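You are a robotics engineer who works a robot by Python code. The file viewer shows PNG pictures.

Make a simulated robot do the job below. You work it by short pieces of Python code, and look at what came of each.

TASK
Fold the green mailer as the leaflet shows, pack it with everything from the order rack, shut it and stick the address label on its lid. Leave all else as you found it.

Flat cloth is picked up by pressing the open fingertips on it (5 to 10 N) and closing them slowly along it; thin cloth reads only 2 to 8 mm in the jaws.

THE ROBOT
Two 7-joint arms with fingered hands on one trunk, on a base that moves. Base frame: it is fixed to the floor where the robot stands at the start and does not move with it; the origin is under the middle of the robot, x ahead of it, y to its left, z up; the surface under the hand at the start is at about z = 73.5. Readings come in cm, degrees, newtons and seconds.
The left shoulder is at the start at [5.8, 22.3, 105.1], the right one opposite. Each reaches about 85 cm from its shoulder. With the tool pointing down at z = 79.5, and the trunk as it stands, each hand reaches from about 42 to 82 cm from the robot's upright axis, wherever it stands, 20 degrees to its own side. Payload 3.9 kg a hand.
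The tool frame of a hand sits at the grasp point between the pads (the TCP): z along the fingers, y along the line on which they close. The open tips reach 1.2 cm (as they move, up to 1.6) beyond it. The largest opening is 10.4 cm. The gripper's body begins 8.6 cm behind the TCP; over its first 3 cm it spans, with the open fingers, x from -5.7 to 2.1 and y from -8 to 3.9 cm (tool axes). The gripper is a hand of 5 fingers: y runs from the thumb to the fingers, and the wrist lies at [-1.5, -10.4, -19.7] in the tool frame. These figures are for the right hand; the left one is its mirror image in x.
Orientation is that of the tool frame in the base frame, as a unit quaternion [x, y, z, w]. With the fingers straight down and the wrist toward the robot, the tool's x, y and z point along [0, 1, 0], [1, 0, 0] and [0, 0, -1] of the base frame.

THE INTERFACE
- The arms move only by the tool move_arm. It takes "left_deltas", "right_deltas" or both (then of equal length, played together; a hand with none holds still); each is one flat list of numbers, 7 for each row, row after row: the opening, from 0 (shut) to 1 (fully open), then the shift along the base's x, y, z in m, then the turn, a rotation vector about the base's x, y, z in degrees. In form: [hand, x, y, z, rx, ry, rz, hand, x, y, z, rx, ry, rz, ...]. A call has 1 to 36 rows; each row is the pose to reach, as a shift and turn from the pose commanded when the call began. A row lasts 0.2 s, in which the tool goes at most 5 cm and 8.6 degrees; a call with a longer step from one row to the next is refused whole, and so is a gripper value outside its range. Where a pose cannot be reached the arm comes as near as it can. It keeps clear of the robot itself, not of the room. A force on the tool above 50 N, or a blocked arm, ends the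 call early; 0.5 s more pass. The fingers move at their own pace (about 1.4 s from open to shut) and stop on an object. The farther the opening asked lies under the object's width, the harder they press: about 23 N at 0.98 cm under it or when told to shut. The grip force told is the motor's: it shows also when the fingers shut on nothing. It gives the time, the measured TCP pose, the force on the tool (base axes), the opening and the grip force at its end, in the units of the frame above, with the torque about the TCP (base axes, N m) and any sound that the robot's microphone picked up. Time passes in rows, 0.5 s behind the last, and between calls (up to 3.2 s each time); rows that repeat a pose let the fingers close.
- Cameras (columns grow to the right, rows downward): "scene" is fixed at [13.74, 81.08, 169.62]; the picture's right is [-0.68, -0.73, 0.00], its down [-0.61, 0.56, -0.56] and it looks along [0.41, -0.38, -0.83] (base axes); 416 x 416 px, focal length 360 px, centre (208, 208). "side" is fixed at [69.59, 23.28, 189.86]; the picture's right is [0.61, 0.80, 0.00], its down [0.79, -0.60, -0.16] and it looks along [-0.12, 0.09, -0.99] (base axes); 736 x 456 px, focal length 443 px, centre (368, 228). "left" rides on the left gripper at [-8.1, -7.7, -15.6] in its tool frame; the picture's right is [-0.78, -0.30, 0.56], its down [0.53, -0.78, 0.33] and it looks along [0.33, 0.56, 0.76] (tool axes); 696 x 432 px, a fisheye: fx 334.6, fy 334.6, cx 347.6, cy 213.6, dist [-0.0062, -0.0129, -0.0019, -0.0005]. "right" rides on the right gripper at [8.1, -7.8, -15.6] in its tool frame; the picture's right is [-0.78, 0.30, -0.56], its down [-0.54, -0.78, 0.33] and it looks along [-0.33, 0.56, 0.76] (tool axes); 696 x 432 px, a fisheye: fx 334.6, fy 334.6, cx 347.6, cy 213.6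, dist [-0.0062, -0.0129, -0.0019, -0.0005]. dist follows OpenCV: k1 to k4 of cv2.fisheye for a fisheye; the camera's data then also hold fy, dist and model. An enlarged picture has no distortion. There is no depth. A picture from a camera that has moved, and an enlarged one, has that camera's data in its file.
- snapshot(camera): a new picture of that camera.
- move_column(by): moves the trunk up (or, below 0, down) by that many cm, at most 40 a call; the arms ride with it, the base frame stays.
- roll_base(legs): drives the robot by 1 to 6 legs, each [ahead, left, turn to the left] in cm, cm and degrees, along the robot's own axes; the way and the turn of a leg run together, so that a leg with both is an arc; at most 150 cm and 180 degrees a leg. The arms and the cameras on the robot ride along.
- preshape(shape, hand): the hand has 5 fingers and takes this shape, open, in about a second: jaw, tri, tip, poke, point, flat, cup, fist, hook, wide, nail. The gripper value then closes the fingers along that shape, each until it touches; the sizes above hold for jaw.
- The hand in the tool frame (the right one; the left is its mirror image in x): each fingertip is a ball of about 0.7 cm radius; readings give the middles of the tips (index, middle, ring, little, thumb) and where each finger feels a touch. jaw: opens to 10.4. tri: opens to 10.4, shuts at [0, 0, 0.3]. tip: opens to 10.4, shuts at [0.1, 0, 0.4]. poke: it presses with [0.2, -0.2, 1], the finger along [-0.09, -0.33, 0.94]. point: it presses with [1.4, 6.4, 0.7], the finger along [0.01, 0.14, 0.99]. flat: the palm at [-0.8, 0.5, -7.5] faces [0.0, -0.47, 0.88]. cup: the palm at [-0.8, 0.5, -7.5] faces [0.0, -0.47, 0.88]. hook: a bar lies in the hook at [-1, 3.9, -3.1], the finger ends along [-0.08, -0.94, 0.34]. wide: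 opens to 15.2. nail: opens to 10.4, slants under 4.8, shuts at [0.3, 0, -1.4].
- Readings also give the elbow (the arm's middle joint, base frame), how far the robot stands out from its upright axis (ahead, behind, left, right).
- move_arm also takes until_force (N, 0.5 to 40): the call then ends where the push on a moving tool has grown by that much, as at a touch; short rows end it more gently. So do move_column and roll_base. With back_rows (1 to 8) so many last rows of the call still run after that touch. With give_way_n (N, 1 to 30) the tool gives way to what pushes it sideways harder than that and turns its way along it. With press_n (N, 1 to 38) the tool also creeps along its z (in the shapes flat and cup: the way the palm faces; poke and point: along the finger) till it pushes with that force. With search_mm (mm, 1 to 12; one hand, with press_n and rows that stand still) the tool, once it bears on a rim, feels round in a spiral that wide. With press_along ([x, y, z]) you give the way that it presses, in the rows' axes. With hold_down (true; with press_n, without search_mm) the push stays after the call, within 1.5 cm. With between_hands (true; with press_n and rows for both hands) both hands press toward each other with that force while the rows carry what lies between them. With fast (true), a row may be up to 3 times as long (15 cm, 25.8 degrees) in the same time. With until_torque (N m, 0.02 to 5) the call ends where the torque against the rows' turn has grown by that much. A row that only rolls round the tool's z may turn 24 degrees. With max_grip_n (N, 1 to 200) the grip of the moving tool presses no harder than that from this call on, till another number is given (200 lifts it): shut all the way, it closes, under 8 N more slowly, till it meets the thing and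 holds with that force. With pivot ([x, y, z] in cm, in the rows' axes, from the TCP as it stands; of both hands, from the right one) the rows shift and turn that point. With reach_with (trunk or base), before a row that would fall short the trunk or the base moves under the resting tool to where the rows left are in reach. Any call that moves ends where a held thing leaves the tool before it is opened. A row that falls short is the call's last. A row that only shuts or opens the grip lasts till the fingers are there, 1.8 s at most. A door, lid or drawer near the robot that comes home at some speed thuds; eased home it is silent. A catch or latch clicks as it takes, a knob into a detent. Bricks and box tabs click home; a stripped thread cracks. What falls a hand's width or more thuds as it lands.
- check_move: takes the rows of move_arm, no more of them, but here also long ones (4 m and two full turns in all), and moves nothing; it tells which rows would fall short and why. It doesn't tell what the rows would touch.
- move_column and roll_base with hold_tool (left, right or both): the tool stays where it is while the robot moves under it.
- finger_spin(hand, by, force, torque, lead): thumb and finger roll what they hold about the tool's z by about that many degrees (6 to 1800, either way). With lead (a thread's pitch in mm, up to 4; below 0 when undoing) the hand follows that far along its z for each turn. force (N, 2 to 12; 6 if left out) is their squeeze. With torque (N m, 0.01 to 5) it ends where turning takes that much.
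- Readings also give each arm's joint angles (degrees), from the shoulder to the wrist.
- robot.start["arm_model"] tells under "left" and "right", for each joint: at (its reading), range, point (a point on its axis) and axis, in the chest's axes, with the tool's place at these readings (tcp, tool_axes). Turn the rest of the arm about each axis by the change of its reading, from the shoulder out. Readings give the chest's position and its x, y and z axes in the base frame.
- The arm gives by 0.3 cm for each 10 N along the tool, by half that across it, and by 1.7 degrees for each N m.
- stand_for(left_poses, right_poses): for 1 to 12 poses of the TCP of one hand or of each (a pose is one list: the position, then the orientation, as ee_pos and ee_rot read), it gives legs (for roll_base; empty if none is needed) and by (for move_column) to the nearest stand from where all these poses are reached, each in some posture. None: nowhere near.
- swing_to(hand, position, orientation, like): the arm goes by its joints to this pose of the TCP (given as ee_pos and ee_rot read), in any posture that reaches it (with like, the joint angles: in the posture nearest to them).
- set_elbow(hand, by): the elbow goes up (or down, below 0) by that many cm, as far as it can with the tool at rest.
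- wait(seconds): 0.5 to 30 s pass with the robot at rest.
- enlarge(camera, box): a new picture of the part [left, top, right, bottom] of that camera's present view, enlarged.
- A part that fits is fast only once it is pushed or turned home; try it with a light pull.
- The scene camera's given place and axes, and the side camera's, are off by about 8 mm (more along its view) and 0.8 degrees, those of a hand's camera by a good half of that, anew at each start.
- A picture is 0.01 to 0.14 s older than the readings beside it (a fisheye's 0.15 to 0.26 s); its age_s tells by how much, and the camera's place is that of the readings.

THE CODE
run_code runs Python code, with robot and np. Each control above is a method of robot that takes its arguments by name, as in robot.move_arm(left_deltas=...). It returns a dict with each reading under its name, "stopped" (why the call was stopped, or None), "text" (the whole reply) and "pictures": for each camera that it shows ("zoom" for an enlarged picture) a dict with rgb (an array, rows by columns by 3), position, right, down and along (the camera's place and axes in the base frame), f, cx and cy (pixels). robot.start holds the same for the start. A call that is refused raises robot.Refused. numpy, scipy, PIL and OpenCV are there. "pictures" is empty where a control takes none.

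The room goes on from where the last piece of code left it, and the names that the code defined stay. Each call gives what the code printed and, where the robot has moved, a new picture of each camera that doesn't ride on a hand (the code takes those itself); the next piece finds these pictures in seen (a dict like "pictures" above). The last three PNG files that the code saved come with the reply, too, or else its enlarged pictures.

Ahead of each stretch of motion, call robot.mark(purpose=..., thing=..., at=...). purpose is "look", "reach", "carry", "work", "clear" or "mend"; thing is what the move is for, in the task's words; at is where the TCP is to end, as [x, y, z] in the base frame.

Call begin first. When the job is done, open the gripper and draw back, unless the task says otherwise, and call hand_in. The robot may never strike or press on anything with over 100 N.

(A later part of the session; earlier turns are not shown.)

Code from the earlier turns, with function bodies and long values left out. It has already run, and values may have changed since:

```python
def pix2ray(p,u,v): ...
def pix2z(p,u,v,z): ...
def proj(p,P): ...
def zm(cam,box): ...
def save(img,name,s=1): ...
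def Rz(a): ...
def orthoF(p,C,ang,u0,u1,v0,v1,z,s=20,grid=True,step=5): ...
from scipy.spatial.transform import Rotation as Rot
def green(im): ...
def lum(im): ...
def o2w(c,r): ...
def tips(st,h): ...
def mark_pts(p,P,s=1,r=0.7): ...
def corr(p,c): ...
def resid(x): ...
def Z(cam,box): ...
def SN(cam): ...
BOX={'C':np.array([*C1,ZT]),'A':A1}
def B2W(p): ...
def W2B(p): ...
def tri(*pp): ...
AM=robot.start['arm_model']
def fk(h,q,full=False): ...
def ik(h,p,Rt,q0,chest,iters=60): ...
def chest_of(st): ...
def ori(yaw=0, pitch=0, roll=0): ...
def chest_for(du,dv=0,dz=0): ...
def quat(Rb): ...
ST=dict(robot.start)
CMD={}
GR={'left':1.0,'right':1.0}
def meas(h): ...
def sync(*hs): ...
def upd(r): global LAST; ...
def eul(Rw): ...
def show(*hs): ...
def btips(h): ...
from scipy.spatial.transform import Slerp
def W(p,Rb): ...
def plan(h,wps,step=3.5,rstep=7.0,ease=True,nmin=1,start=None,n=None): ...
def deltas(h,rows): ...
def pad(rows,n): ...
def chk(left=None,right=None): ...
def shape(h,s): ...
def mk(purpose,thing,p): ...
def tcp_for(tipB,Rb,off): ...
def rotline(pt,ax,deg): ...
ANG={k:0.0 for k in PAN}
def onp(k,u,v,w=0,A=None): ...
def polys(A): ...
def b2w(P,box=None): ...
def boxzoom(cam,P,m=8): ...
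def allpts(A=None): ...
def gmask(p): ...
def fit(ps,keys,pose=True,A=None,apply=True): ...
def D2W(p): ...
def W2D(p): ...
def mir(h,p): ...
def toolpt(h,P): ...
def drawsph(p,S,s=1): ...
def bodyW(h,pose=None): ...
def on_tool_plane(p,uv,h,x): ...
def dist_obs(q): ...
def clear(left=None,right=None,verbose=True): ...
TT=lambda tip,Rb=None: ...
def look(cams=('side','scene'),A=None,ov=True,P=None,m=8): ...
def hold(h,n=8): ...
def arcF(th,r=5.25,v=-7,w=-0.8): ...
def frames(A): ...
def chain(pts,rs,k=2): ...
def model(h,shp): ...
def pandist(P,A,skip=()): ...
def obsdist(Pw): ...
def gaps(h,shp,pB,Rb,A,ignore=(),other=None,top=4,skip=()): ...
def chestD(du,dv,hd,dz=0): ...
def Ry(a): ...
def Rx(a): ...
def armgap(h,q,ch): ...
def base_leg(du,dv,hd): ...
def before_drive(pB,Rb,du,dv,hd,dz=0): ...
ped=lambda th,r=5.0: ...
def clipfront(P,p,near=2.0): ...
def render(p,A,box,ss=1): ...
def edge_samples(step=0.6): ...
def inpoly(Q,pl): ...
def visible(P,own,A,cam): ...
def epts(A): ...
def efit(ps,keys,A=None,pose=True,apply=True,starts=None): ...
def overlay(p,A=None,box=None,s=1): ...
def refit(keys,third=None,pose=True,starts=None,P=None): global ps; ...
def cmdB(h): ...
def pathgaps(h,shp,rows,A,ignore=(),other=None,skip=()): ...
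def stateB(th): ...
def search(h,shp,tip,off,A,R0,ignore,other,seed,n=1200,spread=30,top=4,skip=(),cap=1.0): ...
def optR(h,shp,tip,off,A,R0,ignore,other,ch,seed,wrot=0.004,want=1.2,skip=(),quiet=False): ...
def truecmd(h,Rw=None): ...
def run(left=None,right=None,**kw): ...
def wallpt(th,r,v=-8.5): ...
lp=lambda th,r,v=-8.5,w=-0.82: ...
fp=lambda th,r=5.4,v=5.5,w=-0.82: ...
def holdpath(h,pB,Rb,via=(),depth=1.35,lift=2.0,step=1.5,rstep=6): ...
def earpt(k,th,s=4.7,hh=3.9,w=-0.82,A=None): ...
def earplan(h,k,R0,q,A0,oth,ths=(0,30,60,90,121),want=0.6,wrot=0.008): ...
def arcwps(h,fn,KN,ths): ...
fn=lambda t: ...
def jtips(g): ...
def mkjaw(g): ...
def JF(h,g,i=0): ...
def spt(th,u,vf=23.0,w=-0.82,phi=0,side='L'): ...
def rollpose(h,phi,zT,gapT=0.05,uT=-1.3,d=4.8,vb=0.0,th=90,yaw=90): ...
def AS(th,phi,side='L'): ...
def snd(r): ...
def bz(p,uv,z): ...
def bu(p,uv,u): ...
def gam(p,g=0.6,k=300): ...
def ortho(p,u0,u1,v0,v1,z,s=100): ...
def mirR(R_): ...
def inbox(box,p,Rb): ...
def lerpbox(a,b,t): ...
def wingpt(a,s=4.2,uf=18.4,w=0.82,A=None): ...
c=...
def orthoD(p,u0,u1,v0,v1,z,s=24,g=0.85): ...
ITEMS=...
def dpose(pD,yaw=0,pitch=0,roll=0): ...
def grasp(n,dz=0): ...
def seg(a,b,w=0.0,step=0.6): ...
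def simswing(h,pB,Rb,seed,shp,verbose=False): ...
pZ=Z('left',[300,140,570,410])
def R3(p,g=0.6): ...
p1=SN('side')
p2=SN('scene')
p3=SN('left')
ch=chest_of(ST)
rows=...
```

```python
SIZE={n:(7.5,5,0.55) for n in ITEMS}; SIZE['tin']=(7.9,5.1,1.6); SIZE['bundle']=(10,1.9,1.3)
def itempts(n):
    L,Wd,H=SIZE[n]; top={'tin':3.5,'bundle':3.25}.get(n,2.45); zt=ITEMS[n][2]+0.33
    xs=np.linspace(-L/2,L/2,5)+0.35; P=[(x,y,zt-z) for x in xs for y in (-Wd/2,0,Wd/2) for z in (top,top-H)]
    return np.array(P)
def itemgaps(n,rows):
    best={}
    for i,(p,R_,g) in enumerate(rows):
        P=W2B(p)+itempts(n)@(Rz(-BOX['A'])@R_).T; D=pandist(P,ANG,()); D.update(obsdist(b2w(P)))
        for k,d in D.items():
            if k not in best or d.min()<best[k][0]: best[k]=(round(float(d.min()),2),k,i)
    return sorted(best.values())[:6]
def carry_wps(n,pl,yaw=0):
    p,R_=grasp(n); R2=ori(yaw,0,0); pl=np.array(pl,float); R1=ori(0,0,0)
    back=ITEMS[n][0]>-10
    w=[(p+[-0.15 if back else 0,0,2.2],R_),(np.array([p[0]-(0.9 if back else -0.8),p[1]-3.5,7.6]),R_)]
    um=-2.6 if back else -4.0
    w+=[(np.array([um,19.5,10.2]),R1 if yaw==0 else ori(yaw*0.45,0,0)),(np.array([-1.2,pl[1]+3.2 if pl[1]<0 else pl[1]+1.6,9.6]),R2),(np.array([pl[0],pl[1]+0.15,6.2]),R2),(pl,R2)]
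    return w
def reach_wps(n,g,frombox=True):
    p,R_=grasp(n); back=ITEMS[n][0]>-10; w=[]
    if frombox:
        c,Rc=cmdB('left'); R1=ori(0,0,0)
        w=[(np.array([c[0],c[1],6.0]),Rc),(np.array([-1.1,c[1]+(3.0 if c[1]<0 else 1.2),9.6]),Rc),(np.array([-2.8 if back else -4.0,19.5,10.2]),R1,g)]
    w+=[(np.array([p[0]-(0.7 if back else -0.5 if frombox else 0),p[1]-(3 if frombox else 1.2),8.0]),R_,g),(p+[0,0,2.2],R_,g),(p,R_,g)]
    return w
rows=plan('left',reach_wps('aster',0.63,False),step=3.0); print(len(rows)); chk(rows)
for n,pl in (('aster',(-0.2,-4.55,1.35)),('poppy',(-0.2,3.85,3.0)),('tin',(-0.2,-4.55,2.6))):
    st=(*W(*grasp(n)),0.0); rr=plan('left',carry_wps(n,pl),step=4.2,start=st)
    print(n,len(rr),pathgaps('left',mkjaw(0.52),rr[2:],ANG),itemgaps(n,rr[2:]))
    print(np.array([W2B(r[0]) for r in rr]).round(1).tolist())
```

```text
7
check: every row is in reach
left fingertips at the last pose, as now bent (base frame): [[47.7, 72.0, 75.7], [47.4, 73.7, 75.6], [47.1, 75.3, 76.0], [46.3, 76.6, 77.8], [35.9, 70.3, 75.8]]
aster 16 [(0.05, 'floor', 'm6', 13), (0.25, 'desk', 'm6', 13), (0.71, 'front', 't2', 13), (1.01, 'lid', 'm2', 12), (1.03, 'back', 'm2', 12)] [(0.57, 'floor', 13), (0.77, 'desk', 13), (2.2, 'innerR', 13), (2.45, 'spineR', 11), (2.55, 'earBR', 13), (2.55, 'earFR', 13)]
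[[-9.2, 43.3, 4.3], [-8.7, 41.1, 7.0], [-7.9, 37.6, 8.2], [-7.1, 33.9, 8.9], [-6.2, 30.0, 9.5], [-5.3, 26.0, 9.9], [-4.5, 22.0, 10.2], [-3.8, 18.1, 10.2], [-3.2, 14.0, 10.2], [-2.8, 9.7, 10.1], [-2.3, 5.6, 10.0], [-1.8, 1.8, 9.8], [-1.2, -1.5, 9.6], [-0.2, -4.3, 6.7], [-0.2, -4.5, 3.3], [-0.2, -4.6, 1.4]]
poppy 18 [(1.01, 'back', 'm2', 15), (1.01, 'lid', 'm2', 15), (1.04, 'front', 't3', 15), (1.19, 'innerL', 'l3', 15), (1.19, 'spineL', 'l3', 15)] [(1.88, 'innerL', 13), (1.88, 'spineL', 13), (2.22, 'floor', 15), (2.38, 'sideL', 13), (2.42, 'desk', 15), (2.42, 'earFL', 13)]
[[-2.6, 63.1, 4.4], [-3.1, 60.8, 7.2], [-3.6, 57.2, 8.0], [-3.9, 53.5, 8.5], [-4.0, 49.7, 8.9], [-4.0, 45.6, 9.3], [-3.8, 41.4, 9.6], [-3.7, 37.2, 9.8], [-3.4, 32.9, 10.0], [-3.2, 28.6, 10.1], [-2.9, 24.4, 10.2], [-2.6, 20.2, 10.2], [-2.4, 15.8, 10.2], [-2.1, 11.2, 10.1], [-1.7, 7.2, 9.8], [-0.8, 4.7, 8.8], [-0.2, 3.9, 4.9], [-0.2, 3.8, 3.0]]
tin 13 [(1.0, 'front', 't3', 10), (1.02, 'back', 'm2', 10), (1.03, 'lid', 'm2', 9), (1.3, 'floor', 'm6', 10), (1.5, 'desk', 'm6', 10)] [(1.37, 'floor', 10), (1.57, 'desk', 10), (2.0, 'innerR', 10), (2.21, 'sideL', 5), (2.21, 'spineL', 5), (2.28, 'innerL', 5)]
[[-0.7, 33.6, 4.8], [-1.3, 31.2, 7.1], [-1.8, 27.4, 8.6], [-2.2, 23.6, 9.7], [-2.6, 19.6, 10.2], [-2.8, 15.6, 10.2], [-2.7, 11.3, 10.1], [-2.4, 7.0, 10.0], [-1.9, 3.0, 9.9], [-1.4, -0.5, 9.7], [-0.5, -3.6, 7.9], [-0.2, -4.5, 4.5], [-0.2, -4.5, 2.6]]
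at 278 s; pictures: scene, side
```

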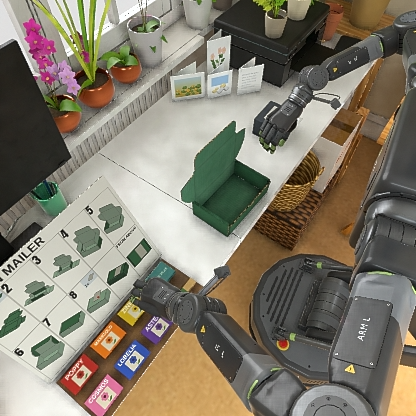

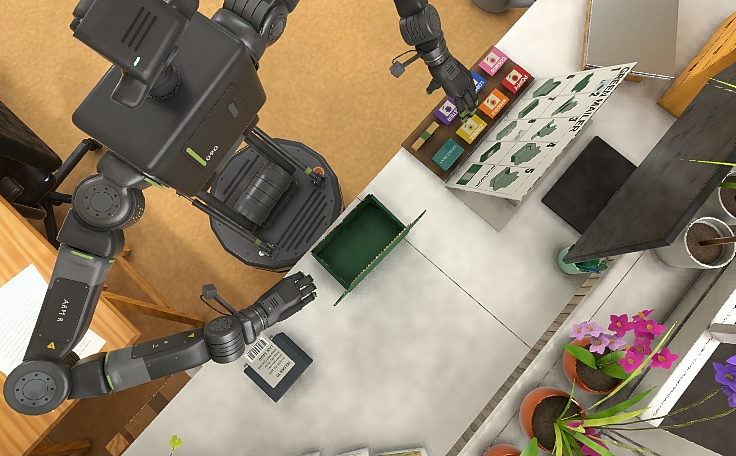

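```python
def planv(h,wps,vmax=4.2,v0=1.4,v1=0.9,acc=0.9,start=None,rmax=7.0):
    F=plan(h,wps,step=3.5,ease=False,n=240,start=start); s0=start if start else (*CMD[h],GR[h]); F=[s0]+F
    P=np.array([f[0] for f in F]); RR=Rot.from_matrix(np.array([f[1] for f in F])); G=np.array([f[2] for f in F],float)
    d=np.maximum.reduce([np.linalg.norm(np.diff(P,axis=0),axis=1),np.degrees((RR[1:]*RR[:-1].inv()).magnitude())*vmax/rmax,np.abs(np.diff(G))*7*vmax*0.8,np.full(len(F)-1,1e-6)])
    s=np.concatenate([[0],np.cumsum(d)]); L=s[-1]
    for N in range(1,200):
        k=np.arange(N); v=np.minimum(vmax,np.minimum(v0+acc*k,v1+acc*k[::-1]))
        if v.sum()>=L: break
    t=np.clip(np.cumsum(v)/v.sum()*L,0,L); sl=Slerp(s,RR)
    return [(np.array([np.interp(x,s,P[:,j]) for j in range(3)]),sl(x).as_matrix(),float(np.interp(x,s,G))) for x in t]
def grip(h,g,n=1,**kw): return run(**{h:[(*CMD[h],g)]*n},**kw)
n='aster'
mk('reach','aster seed packet from the order rack',grasp(n)[0])
rows=planv('left',reach_wps(n,0.63,False)); print(len(rows))
r=run(rows); show('left'); print(btips('left').round(2))
pa=SN('left'); save(pa['rgb'],'z1.png',1.5)
if not r['stopped'] and np.linalg.norm(ST['left_wrist_force'])<3:
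    r=grip('left',0.0,max_grip_n=8); show('left'); print(np.array([W2D(t) for t in tips(ST,'left')]).round(2)); print(r['text'][:1500])
pb=SN('left'); save(pb['rgb'],'z2.png',1.5)
```

```text
7
t 280.2 stopped: None {"left joints allow a turn about the tool's z of": [80.0, -130.0]}
left B [-9.3  43.24  2.32] ypr [ 3.8 -0.  -0.2] F [ 0.4 -0.5 -0.4] w 6.9 gf 0.1 q [-51 102  14 106  45 -15  53]
[[ -5.27  42.89   1.87]
 [ -5.37  44.58   1.96]
 [ -5.5   46.21   2.31]
 [ -5.39  47.78   3.54]
 [-13.43  43.01   2.04]]
t 281.8 stopped: None {'left_mean force': [0.07, 0.04, 0.11], 'left_touch': [[-0.71, 2.11, 0.3], [1.09, 2.1, 0.28], None, None, [-0.01, -3.01, 0.31]], 'right_mean force': [-0.01, -0.13, 0.04], "left joints allow a turn about the tool's z of": [80.0, -130.0]}
left B [-9.27 43.24  2.34] ypr [ 3.8 -0.  -0.2] F [ 0.5 -0.5 -0.3] w 4.57 gf 8.2 q [-51 102  14 106  45 -15  53]
[[-11.68  42.9    1.94]
 [-11.74  44.7    1.86]
 [-11.65  46.3    2.36]
 [-12.18  47.88   3.53]
 [-17.98  43.55   2.02]]
time_s: 281.8
left_ee_pos: [41.79, 71.44, 75.84]
left_ee_rot: [0.634, 0.773, -0.001, 0.001]
left_wrist_force: [0.6, -0.4, -0.3]
left_mean force: [0.07, 0.04, 0.11]
left_ft_torque: [0.01, 0.02, 0.03]
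left_width: 4.57
left_grasp_force: 8.2
left_shape: jaw
left_fingertips: [[-0.66, 2.72, 0.4], [1.14, 2.67, 0.48], [2.73, 2.76, -0.03], [4.31, 2.24, -1.2], [0.01, -3.58, 0.32]]
left_touch: [[-0.71, 2.11, 0.3], [1.09, 2.1, 0.28], -, -, [-0.01, -3.01, 0.31]]
left_joint angles: [-51.0, 102.1, 13.5, 105.6, 44.9, -15.4, 52.6]
left_elbow: [9.06, 70.83, 115.93]
right_ee_pos: [56.6, 10.82, 85.48]
right_ee_rot: [-0.015, 0.992, 0.122, 0.0]
right_wrist_force: [0.9, -0.1, 0.1]
right_mean force: [-0.01, -0.13, 0.04]
right_ft_torque: [0.0, 0.03, 0.0]
right_width: 4.09
right_grasp_force: 0.1
right_shape: jaw
right_fingertips: [[0.58, 2.87, 0.38], [-1.12, 2.79, 0.36], [-2.78, 2.9, 0.01], [-4.21, 2.98, -1.17], [0.02, -2.82, 0.31]]
right_joint angles: [74.5, 77.5, -92.5, 124.6, -70.4, 31.2, 133.4]
right_elbow: [45.96, -30.41, 110.6]
left joints allow a turn about the tool's z of: [80.0, -130.0]
trunk travel left (down, up): [-25.3, 13.9]
robot x, y, heading: [17.35, 16.7, 19.4]
stands out: [47.8, 39.2, 61.1, 60.6]
chest position: [16.53, 16.27, 113.81]
chest axes: [[0.9412, 0.3305, -0.0696], [-0.3314, 0.9435, -0.0005], [0.0655, 0.0235, 0.9976]]
at 282 s; pictures: scene, side, z1.png, z2.png
```

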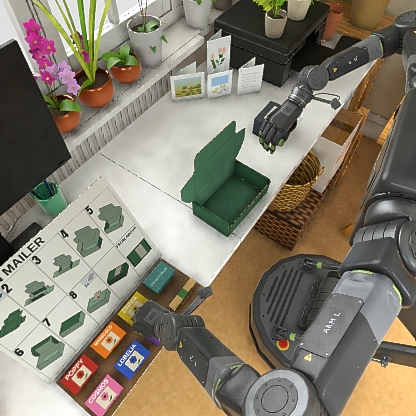

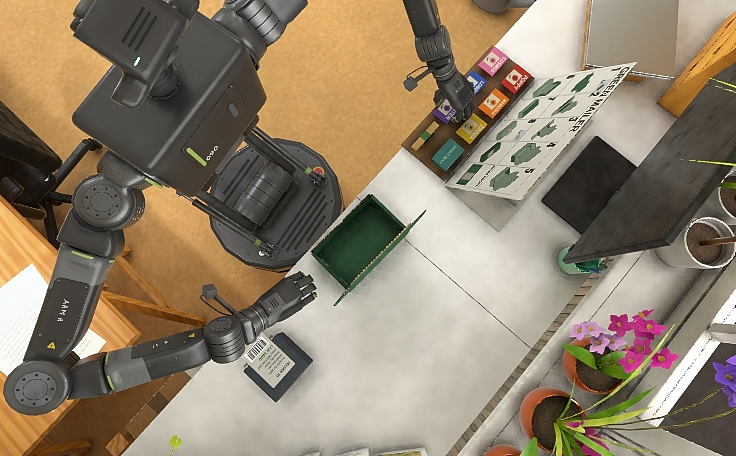

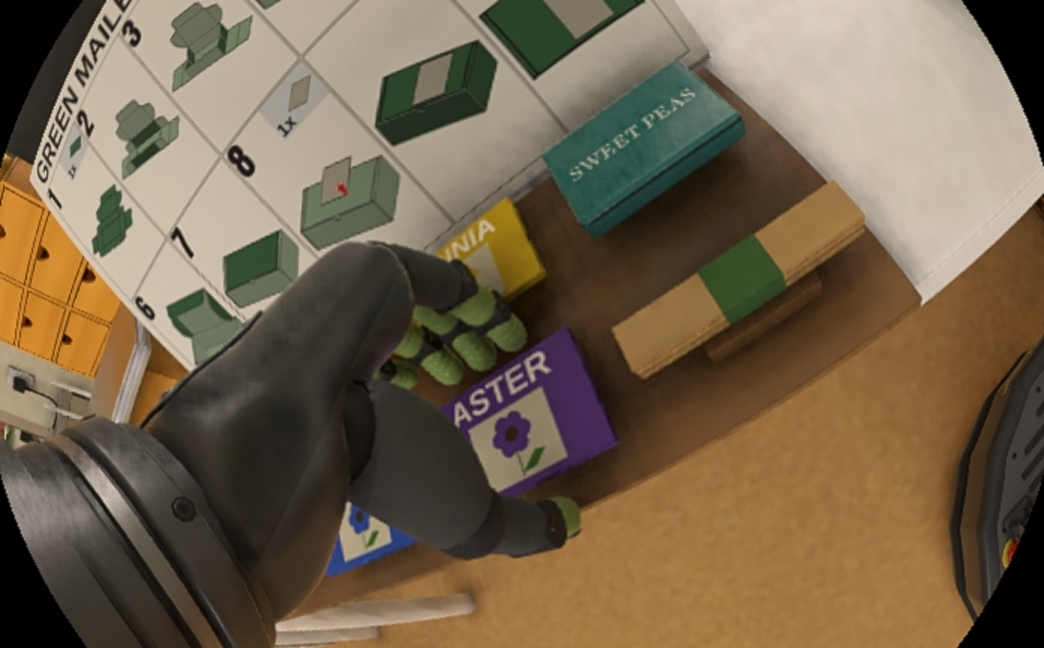

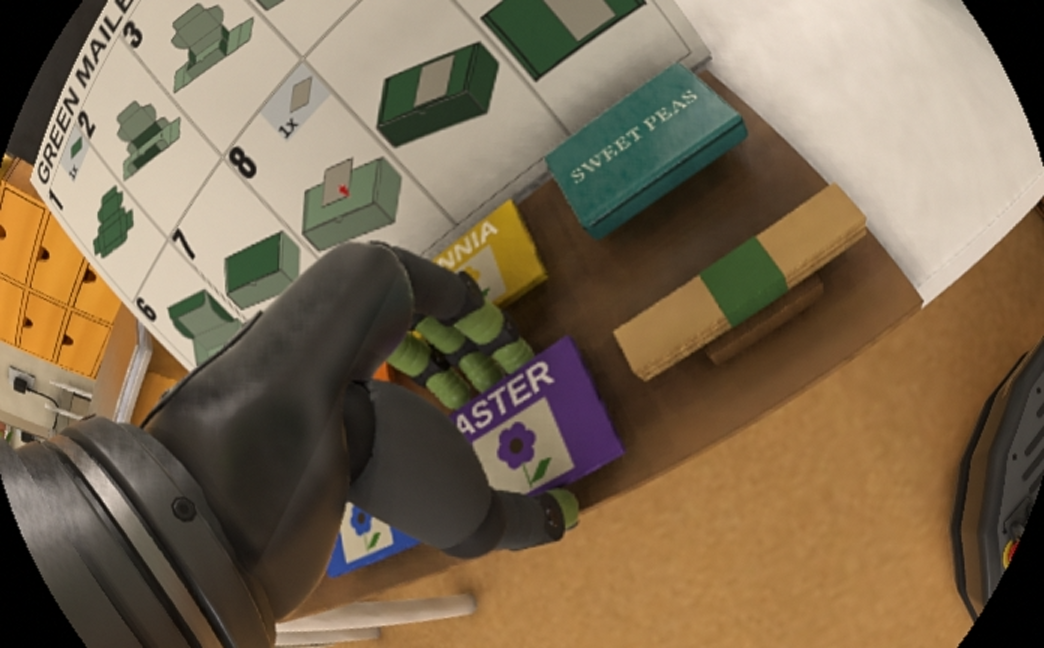

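```python
def ycen():
    T=np.array(ST['left_fingertips']); return (T[:2,1].mean()+T[4,1])/2
def carry(n,pl,yaw=0):
    mk('carry',n+' into the mailer',np.array(pl))
    w=carry_wps(n,pl,yaw); rows=planv('left',w)
    print(len(rows),'rows',pathgaps('left',mkjaw(0.52),rows[3:],ANG)[:4]); 
    t=robot.check_move(left_deltas=deltas('left',rows[:36]))['text']
    if 'every row' not in t: print(t); raise Exception('reach')
    r=run(rows); show('left'); return r
pl=(0.0,-4.55,1.45)
r=carry('aster',pl)
print(btips('left').round(2))
pa=SN('left'); save(pa['rgb'],'z1.png',1.5)
c=proj(SN('side'),B2W([0,0,3])[None])[0]; pz=Z('side',[int(c[0]-70),int(c[1]-60),int(c[0]+70),int(c[1]+60)]); save(gam(pz),'z2.png')
```

```text
18 rows [(0.15, 'floor', 'm6', 14), (0.35, 'desk', 'm6', 14), (0.82, 'lid', 'm2', 12), (0.83, 'back', 'm2', 13)]
left hand would fall short: row 11, 12, 13, 14, 15, 16, 17, 18 (row 11: joint 1, 2 at its end (1 is at the shoulder); short by 2.1 cm and 0.0 degrees; another posture of the arm reaches the last pose; with reach_with the robot looks for a place from which the rows are in reach)
left fingertips at the last pose, as now bent (base frame): [[60.0, 25.0, 74.6], [59.8, 26.7, 74.6], [59.7, 28.3, 75.0], [58.9, 29.8, 76.2], [53.7, 24.8, 74.7]]
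Traceback (most recent call last):
  File "code162", line 11, in <module>
    r=carry('aster',pl)
  File "code162", line 8, in carry
    if 'every row' not in t: print(t); raise Exception('reach')
                                       ^^^^^^^^^^^^^^^^^^^^^^^^
Exception: reach
at 282 s; pictures: scene, side
```

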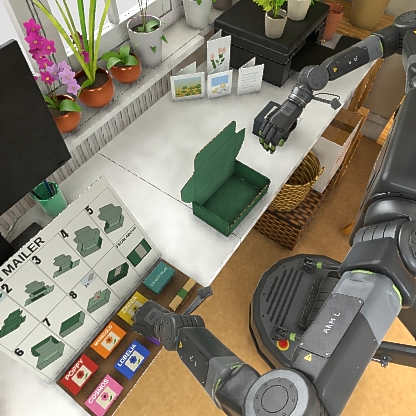

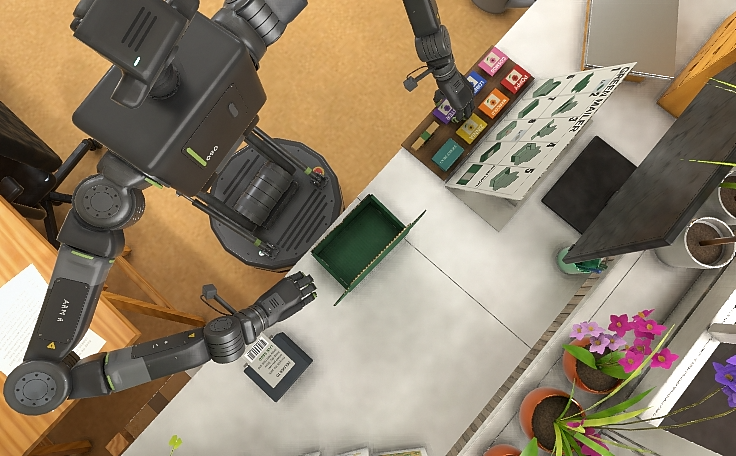

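```python
print(np.array(AM['left']['range']))
ch=chest_of(ST); q0=np.array(ST['left_joint angles'])
def selfmotion(h,pW,RW,q0,ch,steps=60,dq=3.0):
    out=[]; rg=np.array(AM[h]['range'])
    for sgn in (-1,1):
        q=np.array(q0,float); prev=None; L=[]
        for k in range(steps):
            pp,RR,pts,axs=fk(h,q,True); J=np.vstack([np.cross(axs,pp-pts).T/30,axs.T]); nv=np.linalg.svd(J)[2][-1]
            if prev is None:
                e2=fk(h,q+nv,True)[2][3]; nv=nv*np.sign((ch[1]@(e2-pts[3]))[2])*sgn
            elif nv@prev<0: nv=-nv
            prev=nv; q=q+nv*dq
            for it in range(3):
                pp,RR,pts,axs=fk(h,q,True); J=np.vstack([np.cross(axs,pp-pts).T/30,axs.T])
                e=np.concatenate([(ch[1].T@(pW-ch[0])-pp)/30,Rot.from_matrix(ch[1].T@RW@RR.T).as_rotvec()]); q=q+np.degrees(np.linalg.pinv(J)@e)
            if (q<rg[:,0]).any() or (q>rg[:,1]).any(): break
            L.append((q.copy(),ch[0]+ch[1]@pts[3]))
        out=L[::-1]+out if sgn<0 else out+L
    return out
sm=selfmotion('left',*meas('left'),q0,ch,100)
for q,e in sm[::5]+sm[-1:]: print(q.round().astype(int),e.round(1))
print('other branch')
seed=np.array([-5,52,-3,120,40,-62,19.])
for n in ITEMS:
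    p,R_=grasp(n); q,ep,er,pts=ik('left',*W(p,R_),seed,ch,150); print(n,q.round(),round(ep,2),W2D(pts[3]).round(),armgap('left',q,ch))
rows=planv('left',carry_wps('aster',pl))
lat=ch[0]+ch[1]@fk('left',np.array([0,90,0,90,0,0,0.]),True)[2][3]
P_=fk('left',q0,True)[2]; Lf=np.linalg.norm(P_[5]-P_[3]); print(lat,Lf,np.linalg.norm(P_[3]-P_[1]))
for p,R_,g in rows[:14]:
    wr=p+R_@mir('left',np.array([-1.5,-10.4,-19.7])); print(W2B(p).round(1),(np.linalg.norm(wr-lat)-Lf).round(1))
```

```text
[[ -66.  170.]
 [ -23.  147.]
 [-147.  147.]
 [   2.  144.]
 [-164.  164.]
 [-115.  115.]
 [-172.  172.]]
[-66  97  33 105  53 -20  40] [  7.   70.8 113.7]
[-58  99  22 105  50 -18  45] [  7.8  70.9 114.8]
[-51 103  13 105  43 -15  55] [  9.2  71.  116.4]
[-49 106   8 105  35 -13  66] [ 10.4  71.  117.6]
[-48 108   5 105  26 -11  77] [ 11.4  70.9 118.4]
[-48 110   3 105  16 -10  88] [ 12.3  70.8 119.2]
[-47 112   1 105   7 -10  99] [ 13.1  70.7 119.8]
[-47 114   0 105  -3 -10 111] [ 13.8  70.6 120.4]
[-48 116  -2 105 -13 -10 122] [ 14.6  70.4 120.9]
[-48 118  -3 105 -22 -11 133] [ 15.5  70.2 121.5]
[-48 120  -5 105 -32 -12 144] [ 16.6  70.  122.1]
[-49 123  -7 105 -40 -14 156] [ 18.   69.6 122.8]
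[-50 127  -9 105 -49 -17 167] [ 19.8  68.9 123.6]
[-50 129 -11 105 -51 -18 172] [ 20.8  68.6 123.9]
other branch
zinnia [ 16.  53. -11.  92.  54. -57.  -0.] 0.0 [-47.  43.  21.] [(13.7, 'rack'), (17.2, 'desk')]
aster [ -9.  61.   4. 105.  58. -51.   4.] 0.0 [-55.  45.  25.] [(15.1, 'rack'), (18.4, 'desk')]
marigold [ 23.  57. -12.  73.  69. -54. -20.] 0.01 [-45.  45.  23.] [(13.7, 'rack'), (17.2, 'desk')]
lobelia [ -5.  67.   2.  87.  78. -46. -17.] 0.0 [-54.  47.  27.] [(15.1, 'rack'), (18.4, 'desk')]
poppy [ 42.  54. -17.  41.  78. -58. -47.] 0.0 [-39.  45.  26.] [(13.7, 'rack'), (17.2, 'desk')]
cosmos [ 15.  66.  -8.  60.  91. -52. -42.] 0.02 [-49.  47.  27.] [(15.1, 'rack'), (18.4, 'desk')]
tin [ 16.  47. -16. 106.  40. -65.  16.] 0.0 [-46.  41.  18.] [(14.1, 'rack'), (17.6, 'desk')]
bundle [ -5.  52.  -3. 120.  40. -62.  19.] 0.0 [-54.  42.  20.] [(15.5, 'rack'), (18.8, 'desk')]
[  3.78375772  70.05738319 113.46742782] 30.30404425643591 32.82268267280497
[-9.2 43.3  3.8] 1.8
[-9.1 42.7  5.8] 1.0
[-8.5 40.2  7.4] 1.1
[-7.7 36.6  8.4] 2.4
[-6.8 32.8  9.1] 4.1
[-5.9 28.9  9.7] 6.3
[-5.1 25.  10. ] 8.8
[-4.3 21.1 10.2] 11.4
[-3.6 17.2 10.2] 14.3
[-3.2 13.2 10.2] 17.2
[-2.8  9.3 10.1] 20.3
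[-2.4  5.3 10. ] 23.4
[-1.8  1.4  9.8] 26.8
[-0.8 -2.4  9.2] 30.4
at 282 s; pictures: none, as the robot has not moved
```

```python
def chk1(rows,h='left'):
    idx=np.unique(np.linspace(0,len(rows)-1,min(len(rows),36)).round().astype(int))
    t=robot.check_move(**{h+'_deltas':deltas(h,[rows[i] for i in idx])})['text']; return t.split(h+' fingertips')[0].strip()
p,R_=grasp('aster'); base=carry_wps('aster',pl)
for du in (-1,-2.5,-4,-6):
  for z in (6.5,9.5):
    for dv in (-1,-4):
        w=[base[0],(np.array([p[0]+du,p[1]+dv,z]),R_),(np.array([p[0]+du*0.7+1,p[1]-10,9.5]),R_)]+base[2:]
        rr=planv('left',w); wr=[(np.linalg.norm(a+b@mir('left',np.array([-1.5,-10.4,-19.7]))-lat)-Lf) for a,b,c in rr]
        print(du,z,dv,round(min(wr),1),chk1(rr)[:150])
q0=np.array(ST['left_joint angles'])
pu=grasp('aster',6.0); q1,_,_,_=ik('left',*W(*pu),q0,ch,8); print(q1.round())
```

```text
-1 6.5 -1 -0.5 left hand would fall short: row 11, 12, 13, 14, 15, 16, 17, 18 (row 11: joint 1, 2 at its end (1 is at the shoulder); short by 1.7 cm and 0.0 degrees;
-1 6.5 -4 0.3 left hand would fall short: row 11, 12, 13, 14, 15, 16, 17, 18 (row 11: joint 1, 2 at its end (1 is at the shoulder); short by 1.9 cm and 0.0 degrees;
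-1 9.5 -1 -1.3 left hand would fall short: row 11, 12, 13, 14, 15, 16, 17, 18 (row 11: joint 1, 2 at its end (1 is at the shoulder); short by 1.0 cm and 0.0 degrees;
-1 9.5 -4 -0.6 left hand would fall short: row 11, 12, 13, 14, 15, 16, 17, 18 (row 11: joint 1, 2 at its end (1 is at the shoulder); short by 1.4 cm and 0.0 degrees;
-2.5 6.5 -1 -1.7 every row is in reach
-2.5 6.5 -4 -0.9 every row is in reach
-2.5 9.5 -1 -2.2 left hand would fall short: row 12, 13, 14, 15, 16, 17, 18, 19 (row 12: joint 1, 2 at its end (1 is at the shoulder); short by 2.0 cm and 0.0 degrees;
-2.5 9.5 -4 -1.8 every row is in reach
-4 6.5 -1 -2.7 every row is in reach
-4 6.5 -4 -2.0 every row is in reach
-4 9.5 -1 -3.7 every row is in reach
-4 9.5 -4 -3.6 every row is in reach
-6 6.5 -1 -4.5 every row is in reach
-6 6.5 -4 -3.9 every row is in reach
-6 9.5 -1 -6.0 every row is in reach
-6 9.5 -4 -5.3 every row is in reach
[-20. 103.  -9. 111.  65. -20.  35.]
at 282 s; pictures: scene, side
```

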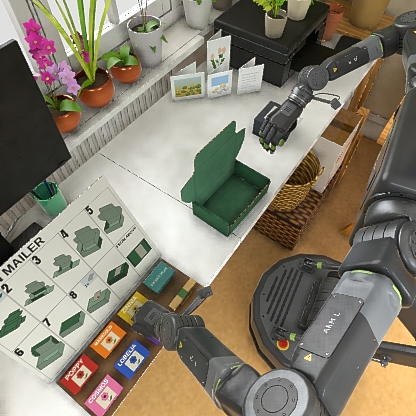

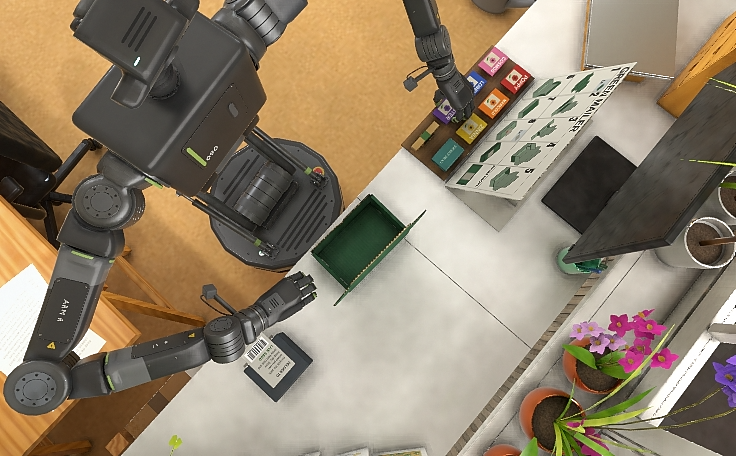

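```python
p,R_=grasp('aster')
w=[base[0],(np.array([p[0]-5,p[1]-3.5,7.3]),R_),(np.array([p[0]-2.8,p[1]-11,9.0]),R_)]+base[2:]
rows=planv('left',w); t=chk1(rows); print(len(rows),t,pathgaps('left',mkjaw(0.52),rows[3:],ANG),itemgaps('aster',rows[3:]))
assert 'every row' in t
k=[i for i,r_ in enumerate(rows) if W2B(r_[0])[1]<21][0]
mk('carry','aster seed packet into the mailer',np.array(pl))
r=run(rows[:k+1]); show('left')
t=chk1(rows[k+1:]); print(t)
if not r['stopped'] and 'every row' in t and ST['left_joint angles'][1]<90 and ST['left_width']>4:
    r=run(planv('left',base[3:],v0=2.5)); show('left'); print(btips('left').round(2))
pa=SN('left'); save(pa['rgb'],'z1.png',1.5)
def boxpic(name='z2.png'):
    c=proj(SN('side'),B2W([0,0,3])[None])[0]; pz=Z('side',[int(c[0]-70),int(c[1]-60),int(c[0]+70),int(c[1]+60)]); save(gam(pz),name); return pz
boxpic()
```

```text
19 every row is in reach [(0.15, 'floor', 'm6', 15), (0.35, 'desk', 'm6', 15), (0.82, 'lid', 'm2', 13), (0.83, 'back', 'm2', 14), (0.92, 'front', 't2', 15)] [(0.67, 'floor', 15), (0.87, 'desk', 15), (2.2, 'innerR', 15), (2.44, 'spineR', 12), (2.55, 'earBR', 15), (2.55, 'earFR', 14)]
t 284.9 stopped: None {'left_touch': [[-0.98, 2.66, -3.65], [1.51, 2.5, -1.04], [2.63, 2.39, 0.03], None, [-0.04, -2.31, 0.28]], "left joints allow a turn about the tool's z of": [230.0, -40.0]}
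left B [-3.38 17.2  10.35] ypr [ 0.2 -0.  -0.2] F [ 1.2 -0.1  0.2] w 2.43 gf 8.3 q [ 32  44 -38 130  31 -87  42]
every row is in reach
at 285 s; pictures: scene, side, z1.png, z2.png
```

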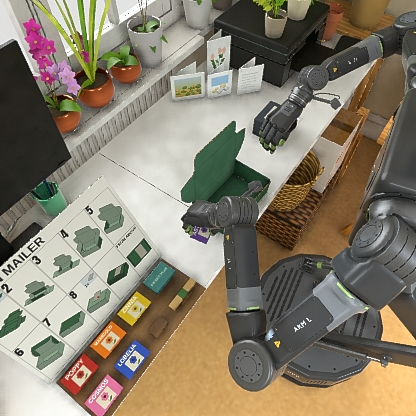

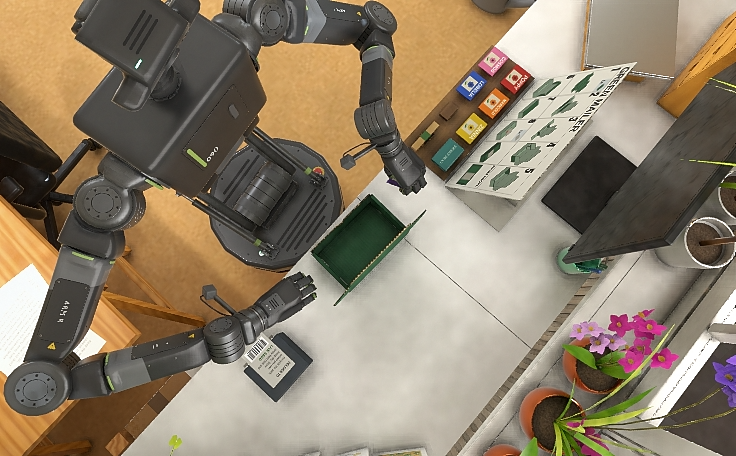

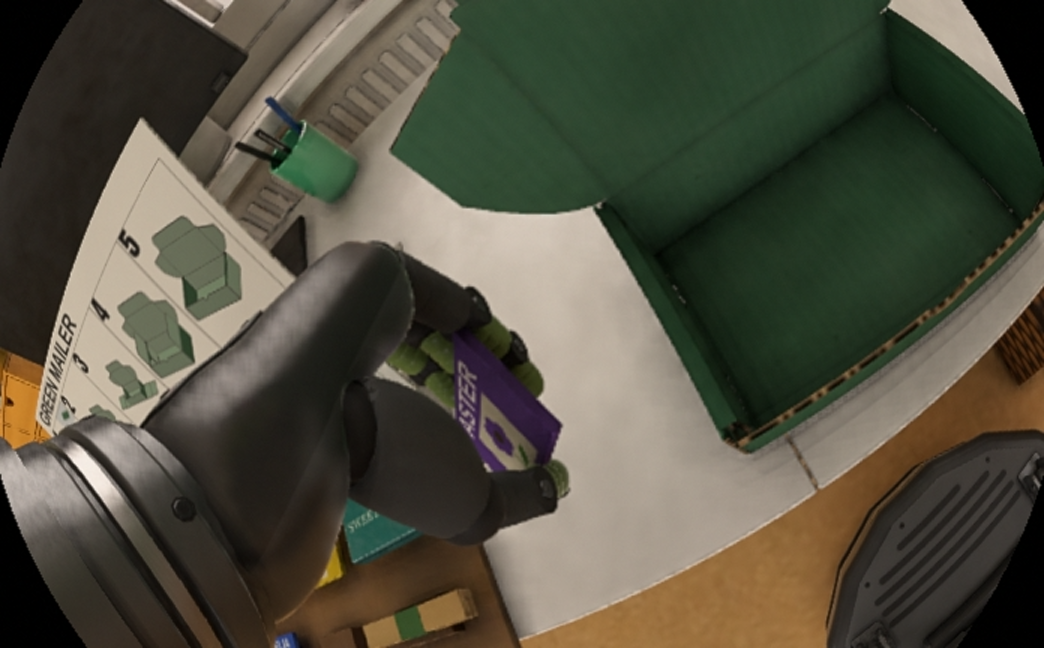

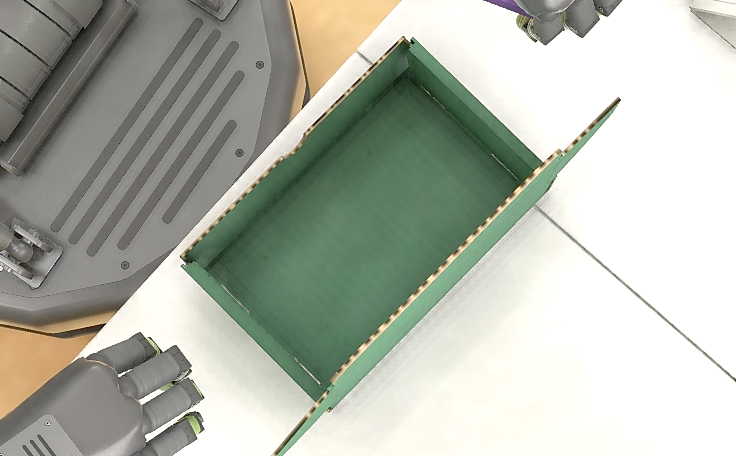

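```python
print(ST['left_fingertips'],ST['left_touch'])
pw=meas('left')[0]
c=proj(SN('scene'),pw[None])[0]; ps=Z('scene',[int(c[0]-35),int(c[1]-35),int(c[0]+35),int(c[1]+35)]); save(gam(ps),'z1.png',1.6)
c=proj(SN('side'),pw[None])[0]; pd_=Z('side',[int(c[0]-40),int(c[1]-30),int(c[0]+40),int(c[1]+30)]); save(gam(pd_),'z2.png')
ph=Z('left',[250,170,430,350]); save(gam(ph),'z3.png'); print(ps['rgb'].shape,pd_['rgb'].shape,ph['rgb'].shape)
```

```text
[[-0.61, 1.48, 0.31], [1.14, 1.66, 0.28], [2.74, 2.8, 0.07], [4.33, 1.4, -1.12], [-0.09, -2.44, 0.27]] [[-0.98, 2.66, -3.65], [1.51, 2.5, -1.04], [2.63, 2.39, 0.03], None, [-0.04, -2.31, 0.28]]
(416, 416, 3) (456, 736, 3) (696, 696, 3)
at 285 s; pictures: z1.png, z2.png, z3.png
```

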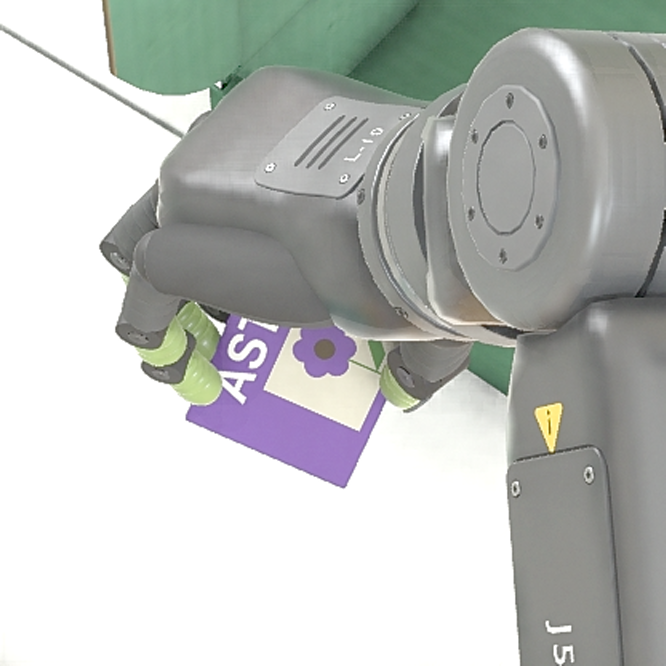

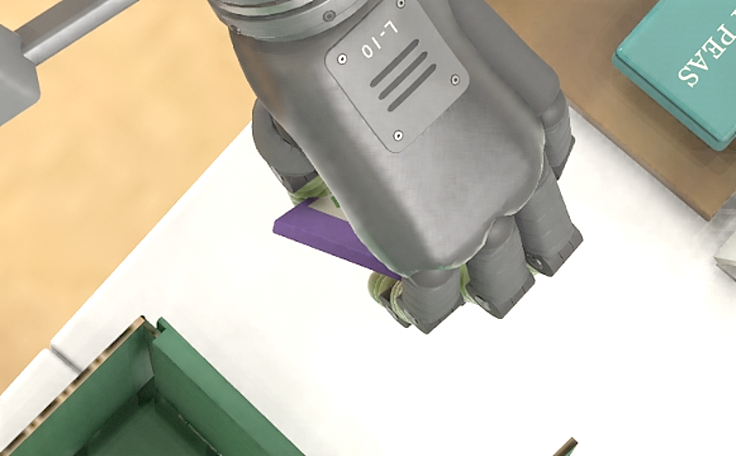

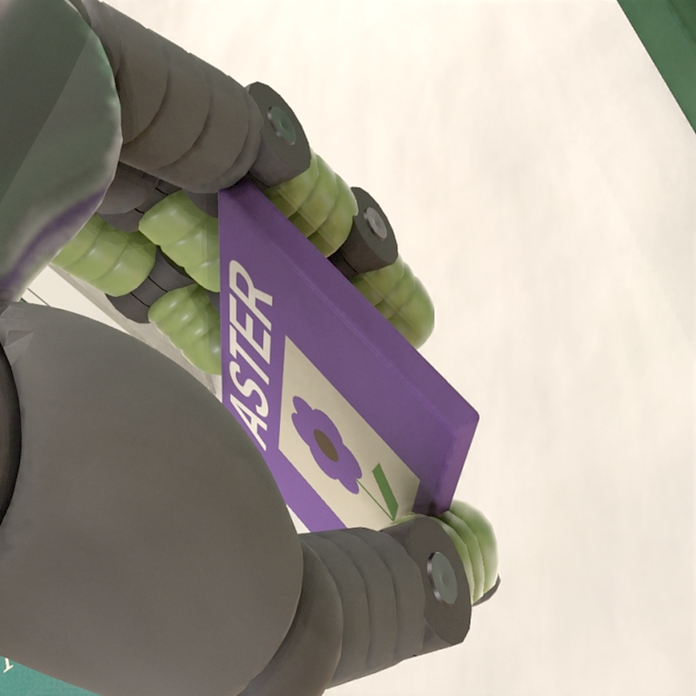

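```python
from scipy.optimize import least_squares
pw,Rw=meas('left')
# packet frame = tool-like: x along +v, y toward fingers, z down; top face at z=-0.275
cor={'A':(-3.75,-2.5,-0.275),'B':(-3.75,2.5,-0.275),'C':(3.75,-2.5,-0.275),'D':(3.75,2.5,-0.275)}
obs=[(pd_,'A',(276,221)),(ph,'A',(478,412)),(ph,'B',(220,188)),(ps,'C',(346/1.6,487/1.6)),(ps,'D',(187/1.6,415/1.6))]
def res(x):
    Rp=Rot.from_rotvec(x[3:]).as_matrix(); o=[]
    for p_,k,uv in obs:
        P=pw+Rw@(x[:3]+Rp@np.array(cor[k])); o+=list((proj(p_,P[None])[0]-uv)/p_['f']*np.linalg.norm(P-np.array(p_['position'])))
    return o
s_=least_squares(res,[0.5,0,-0.5,0,-0.7,0]); x=s_.x; print(x[:3].round(2),np.degrees(x[3:]).round(),np.round(s_.fun,2))
Rp=Rot.from_rotvec(x[3:]).as_matrix()
for k,c in cor.items(): print(k,(x[:3]+Rp@np.array(c)).round(2),(x[:3]+Rp@(np.array(c)*[1,1,-1])).round(2))
PK=np.array([x[:3]+Rp@np.array((a,b,c)) for a in np.linspace(-3.75,3.75,5) for b in (-2.5,0,2.5) for c in (-.275,.275)])
```

```text
[ 0.55  0.18 -0.34] [-24. -48. -13.] [-0.05  0.1  -0.08  0.14  0.01 -0.06 -0.01 -0.09 -0.02  0.09]
A [-2.59 -2.09 -2.67] [-2.96 -1.85 -2.34]
B [-0.84  2.39 -4.03] [-1.21  2.63 -3.7 ]
C [ 2.3  -2.28  3.01] [ 1.93 -2.04  3.34]
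D [4.05 2.2  1.66] [3.68 2.44 1.98]
at 285 s; pictures: none, as the robot has not moved
```

```python
oth=('right',mkjaw(0.4),*cmdB('right')); ch=chest_of(ST); q0=np.array(ST['left_joint angles'])
for yaw,pitch,roll in [(0,0,0),(-10,0,0),(-10,0,15),(-10,0,25),(-10,-3,30),(0,0,25),(0,0,35),(-10,0,35),(-15,0,40)]:
    Rb=ori(yaw,pitch,roll); Q=PK@Rb.T; z=0.2+0.25-Q[:,2].min(); cen=Q.mean(0); Rq=Rb@Rp
    best=None
    for u in (-0.8,-0.4,0,0.4):
        pB=np.array([u,-3.8-cen[1],z]); g=gaps('left',mkjaw(0.64),pB,Rb,ANG,other=oth,top=3)
        if best is None or g[0][0]>best[1][0][0]: best=(pB,g)
    q,ep,er,pts=ik('left',*W(best[0],Rb),q0,ch,60)
    print((yaw,pitch,roll),best[0].round(1),'com z',(z+cen[2]).round(1),'tilt',np.degrees(np.arccos(abs(Rq[2,2]))).round(),'short edge yaw',np.degrees(np.arctan2(Rq[1,1],Rq[0,1])).round(),best[1],q.round(),round(ep,1))
```

```text
(0, 0, 0) [-0.4 -4.3  3.8] com z 4.1 tilt 54.0 short edge yaw 21.0 [(0.7, 'front', 't4'), (0.98, 'lid', 'm2'), (1.01, 'back', 'm3')] [ 36.   9. -62. 110.   4. -94.  54.] 0.0
(-10, 0, 0) [-0.4 -4.3  3.8] com z 4.1 tilt 54.0 short edge yaw 11.0 [(0.76, 'front', 't4'), (0.9, 'lid', 'l4'), (0.93, 'back', 'l4')] [ 37.  12. -62. 111.  10. -88.  46.] 0.0
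(-10, 0, 15) [ 0.  -4.2  3.2] com z 3.6 tilt 42.0 short edge yaw 7.0 [(0.68, 'lid', 'l4'), (0.69, 'back', 'm3'), (0.75, 'front', 't3')] [ 41.   7. -70. 106.   1. -97.  44.] 0.0
(-10, 0, 25) [ 0.  -4.1  2.7] com z 3.2 tilt 35.0 short edge yaw 3.0 [(0.56, 'front', 't2'), (0.79, 'back', 'm3'), (0.79, 'innerR', 'i1')] [  43.    3.  -75.  102.   -5. -102.   42.] 0.0
(-10, -3, 30) [-0.4 -4.1  2.3] com z 2.8 tilt 30.0 short edge yaw 2.0 [(0.13, 'innerR', 'i0'), (0.13, 'spineR', 'i0'), (0.19, 'front', 't2')] [  44.    1.  -77.   98.   -5. -106.   41.] 0.0
(0, 0, 25) [ 0.  -4.2  2.7] com z 3.2 tilt 35.0 short edge yaw 13.0 [(0.58, 'back', 'm2'), (0.6, 'lid', 'm2'), (0.81, 'front', 't3')] [  43.   -0.  -74.   97.   -7. -108.   48.] 0.0
(0, 0, 35) [-0.8 -4.1  2.1] com z 2.7 tilt 29.0 short edge yaw 8.0 [(-0.46, 'innerR', 'i0'), (-0.46, 'spineR', 'i0'), (-0.19, 'front', 't2')] [  43.   -4.  -79.   91.  -11. -113.   46.] 0.0
(-10, 0, 35) [-0.4 -4.   2.1] com z 2.7 tilt 29.0 short edge yaw -2.0 [(-0.51, 'innerR', 'i0'), (-0.51, 'spineR', 'i0'), (-0.3, 'front', 't2')] [  43.   -0.  -80.   97.  -11. -107.   40.] 0.0
(-15, 0, 40) [-0.8 -3.9  1.8] com z 2.4 tilt 28.0 short edge yaw -9.0 [(-1.07, 'sideR', 'i0'), (-1.04, 'front', 't2'), (-0.98, 'spineR', 'i0')] [  43.    0.  -84.   97.  -14. -106.   36.] 0.0
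at 285 s; pictures: none, as the robot has not moved
```

```python
def heldgaps(PKp,rows):
    best={}
    for i,(p,R_,g) in enumerate(rows):
        P=W2B(p)+PKp@(Rz(-BOX['A'])@R_).T; D=pandist(P,ANG,())
        for k,d in D.items():
            if k not in best or d.min()<best[k][0]: best[k]=(round(float(d.min()),2),k,i)
    return sorted(best.values())[:4]
Rb=ori(-10,0,15); pl=np.array([-0.05,-4.3,3.35])
w=[(np.array([-2.4,10.5,11.6]),ori(-3,0,2)),(np.array([-1.0,-1.5,10.0]),ori(-8,0,8)),(np.array([-0.15,-4.2,6.3]),Rb),(pl,Rb)]
rows=planv('left',w,vmax=3.6); t=chk1(rows); print(len(rows),t,pathgaps('left',mkjaw(0.5),rows,ANG,other=oth),heldgaps(PK,rows))
assert 'every row' in t
mk('carry','aster seed packet into the mailer',pl)
r=run(rows); show('left')
if not r['stopped']:
    mk('clear','aster seed packet',pl)
    r=grip('left',0.62); show('left'); snd(r)
pa=SN('left'); save(pa['rgb'],'z1.png',1.5); boxpic()
```

```text
11 every row is in reach [(1.02, 'lid', 'm2', 10), (1.06, 'back', 'm2', 10), (1.14, 'front', 't3', 10), (1.94, 'floor', 'i6', 10), (1.99, 'innerR', 'i1', 10)] [(0.42, 'floor', 10), (1.43, 'innerL', 3), (1.43, 'spineL', 3), (1.5, 'sideL', 3)]
t 287.8 stopped: None {'left_touch': [[-1.01, 2.59, -3.75], [1.4, 2.51, -0.99], [2.64, 2.4, 0.11], None, [-0.03, -2.16, 0.21]], "left joints allow a turn about the tool's z of": [200.0, -40.0]}
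left B [-0.14 -4.39  3.24] ypr [-9.7  0.4 14.8] F [-0.3  1.1 -0.4] w 2.51 gf 8.2 q [ 43   8 -73 106   3 -97  47]
t 289.5 stopped: None {'left_mean force': [0.06, 0.17, -0.06], 'right_mean force': [-0.21, 0.25, -0.14], "left joints allow a turn about the tool's z of": [200.0, -40.0]}
left B [-0.14 -4.37  3.25] ypr [-9.7  0.4 14.8] F [-0.5  0.2  0.3] w 6.46 gf 0.0 q [ 43   8 -73 106   3 -97  47]
SOUND []
at 290 s; pictures: scene, side, z1.png, z2.png
```

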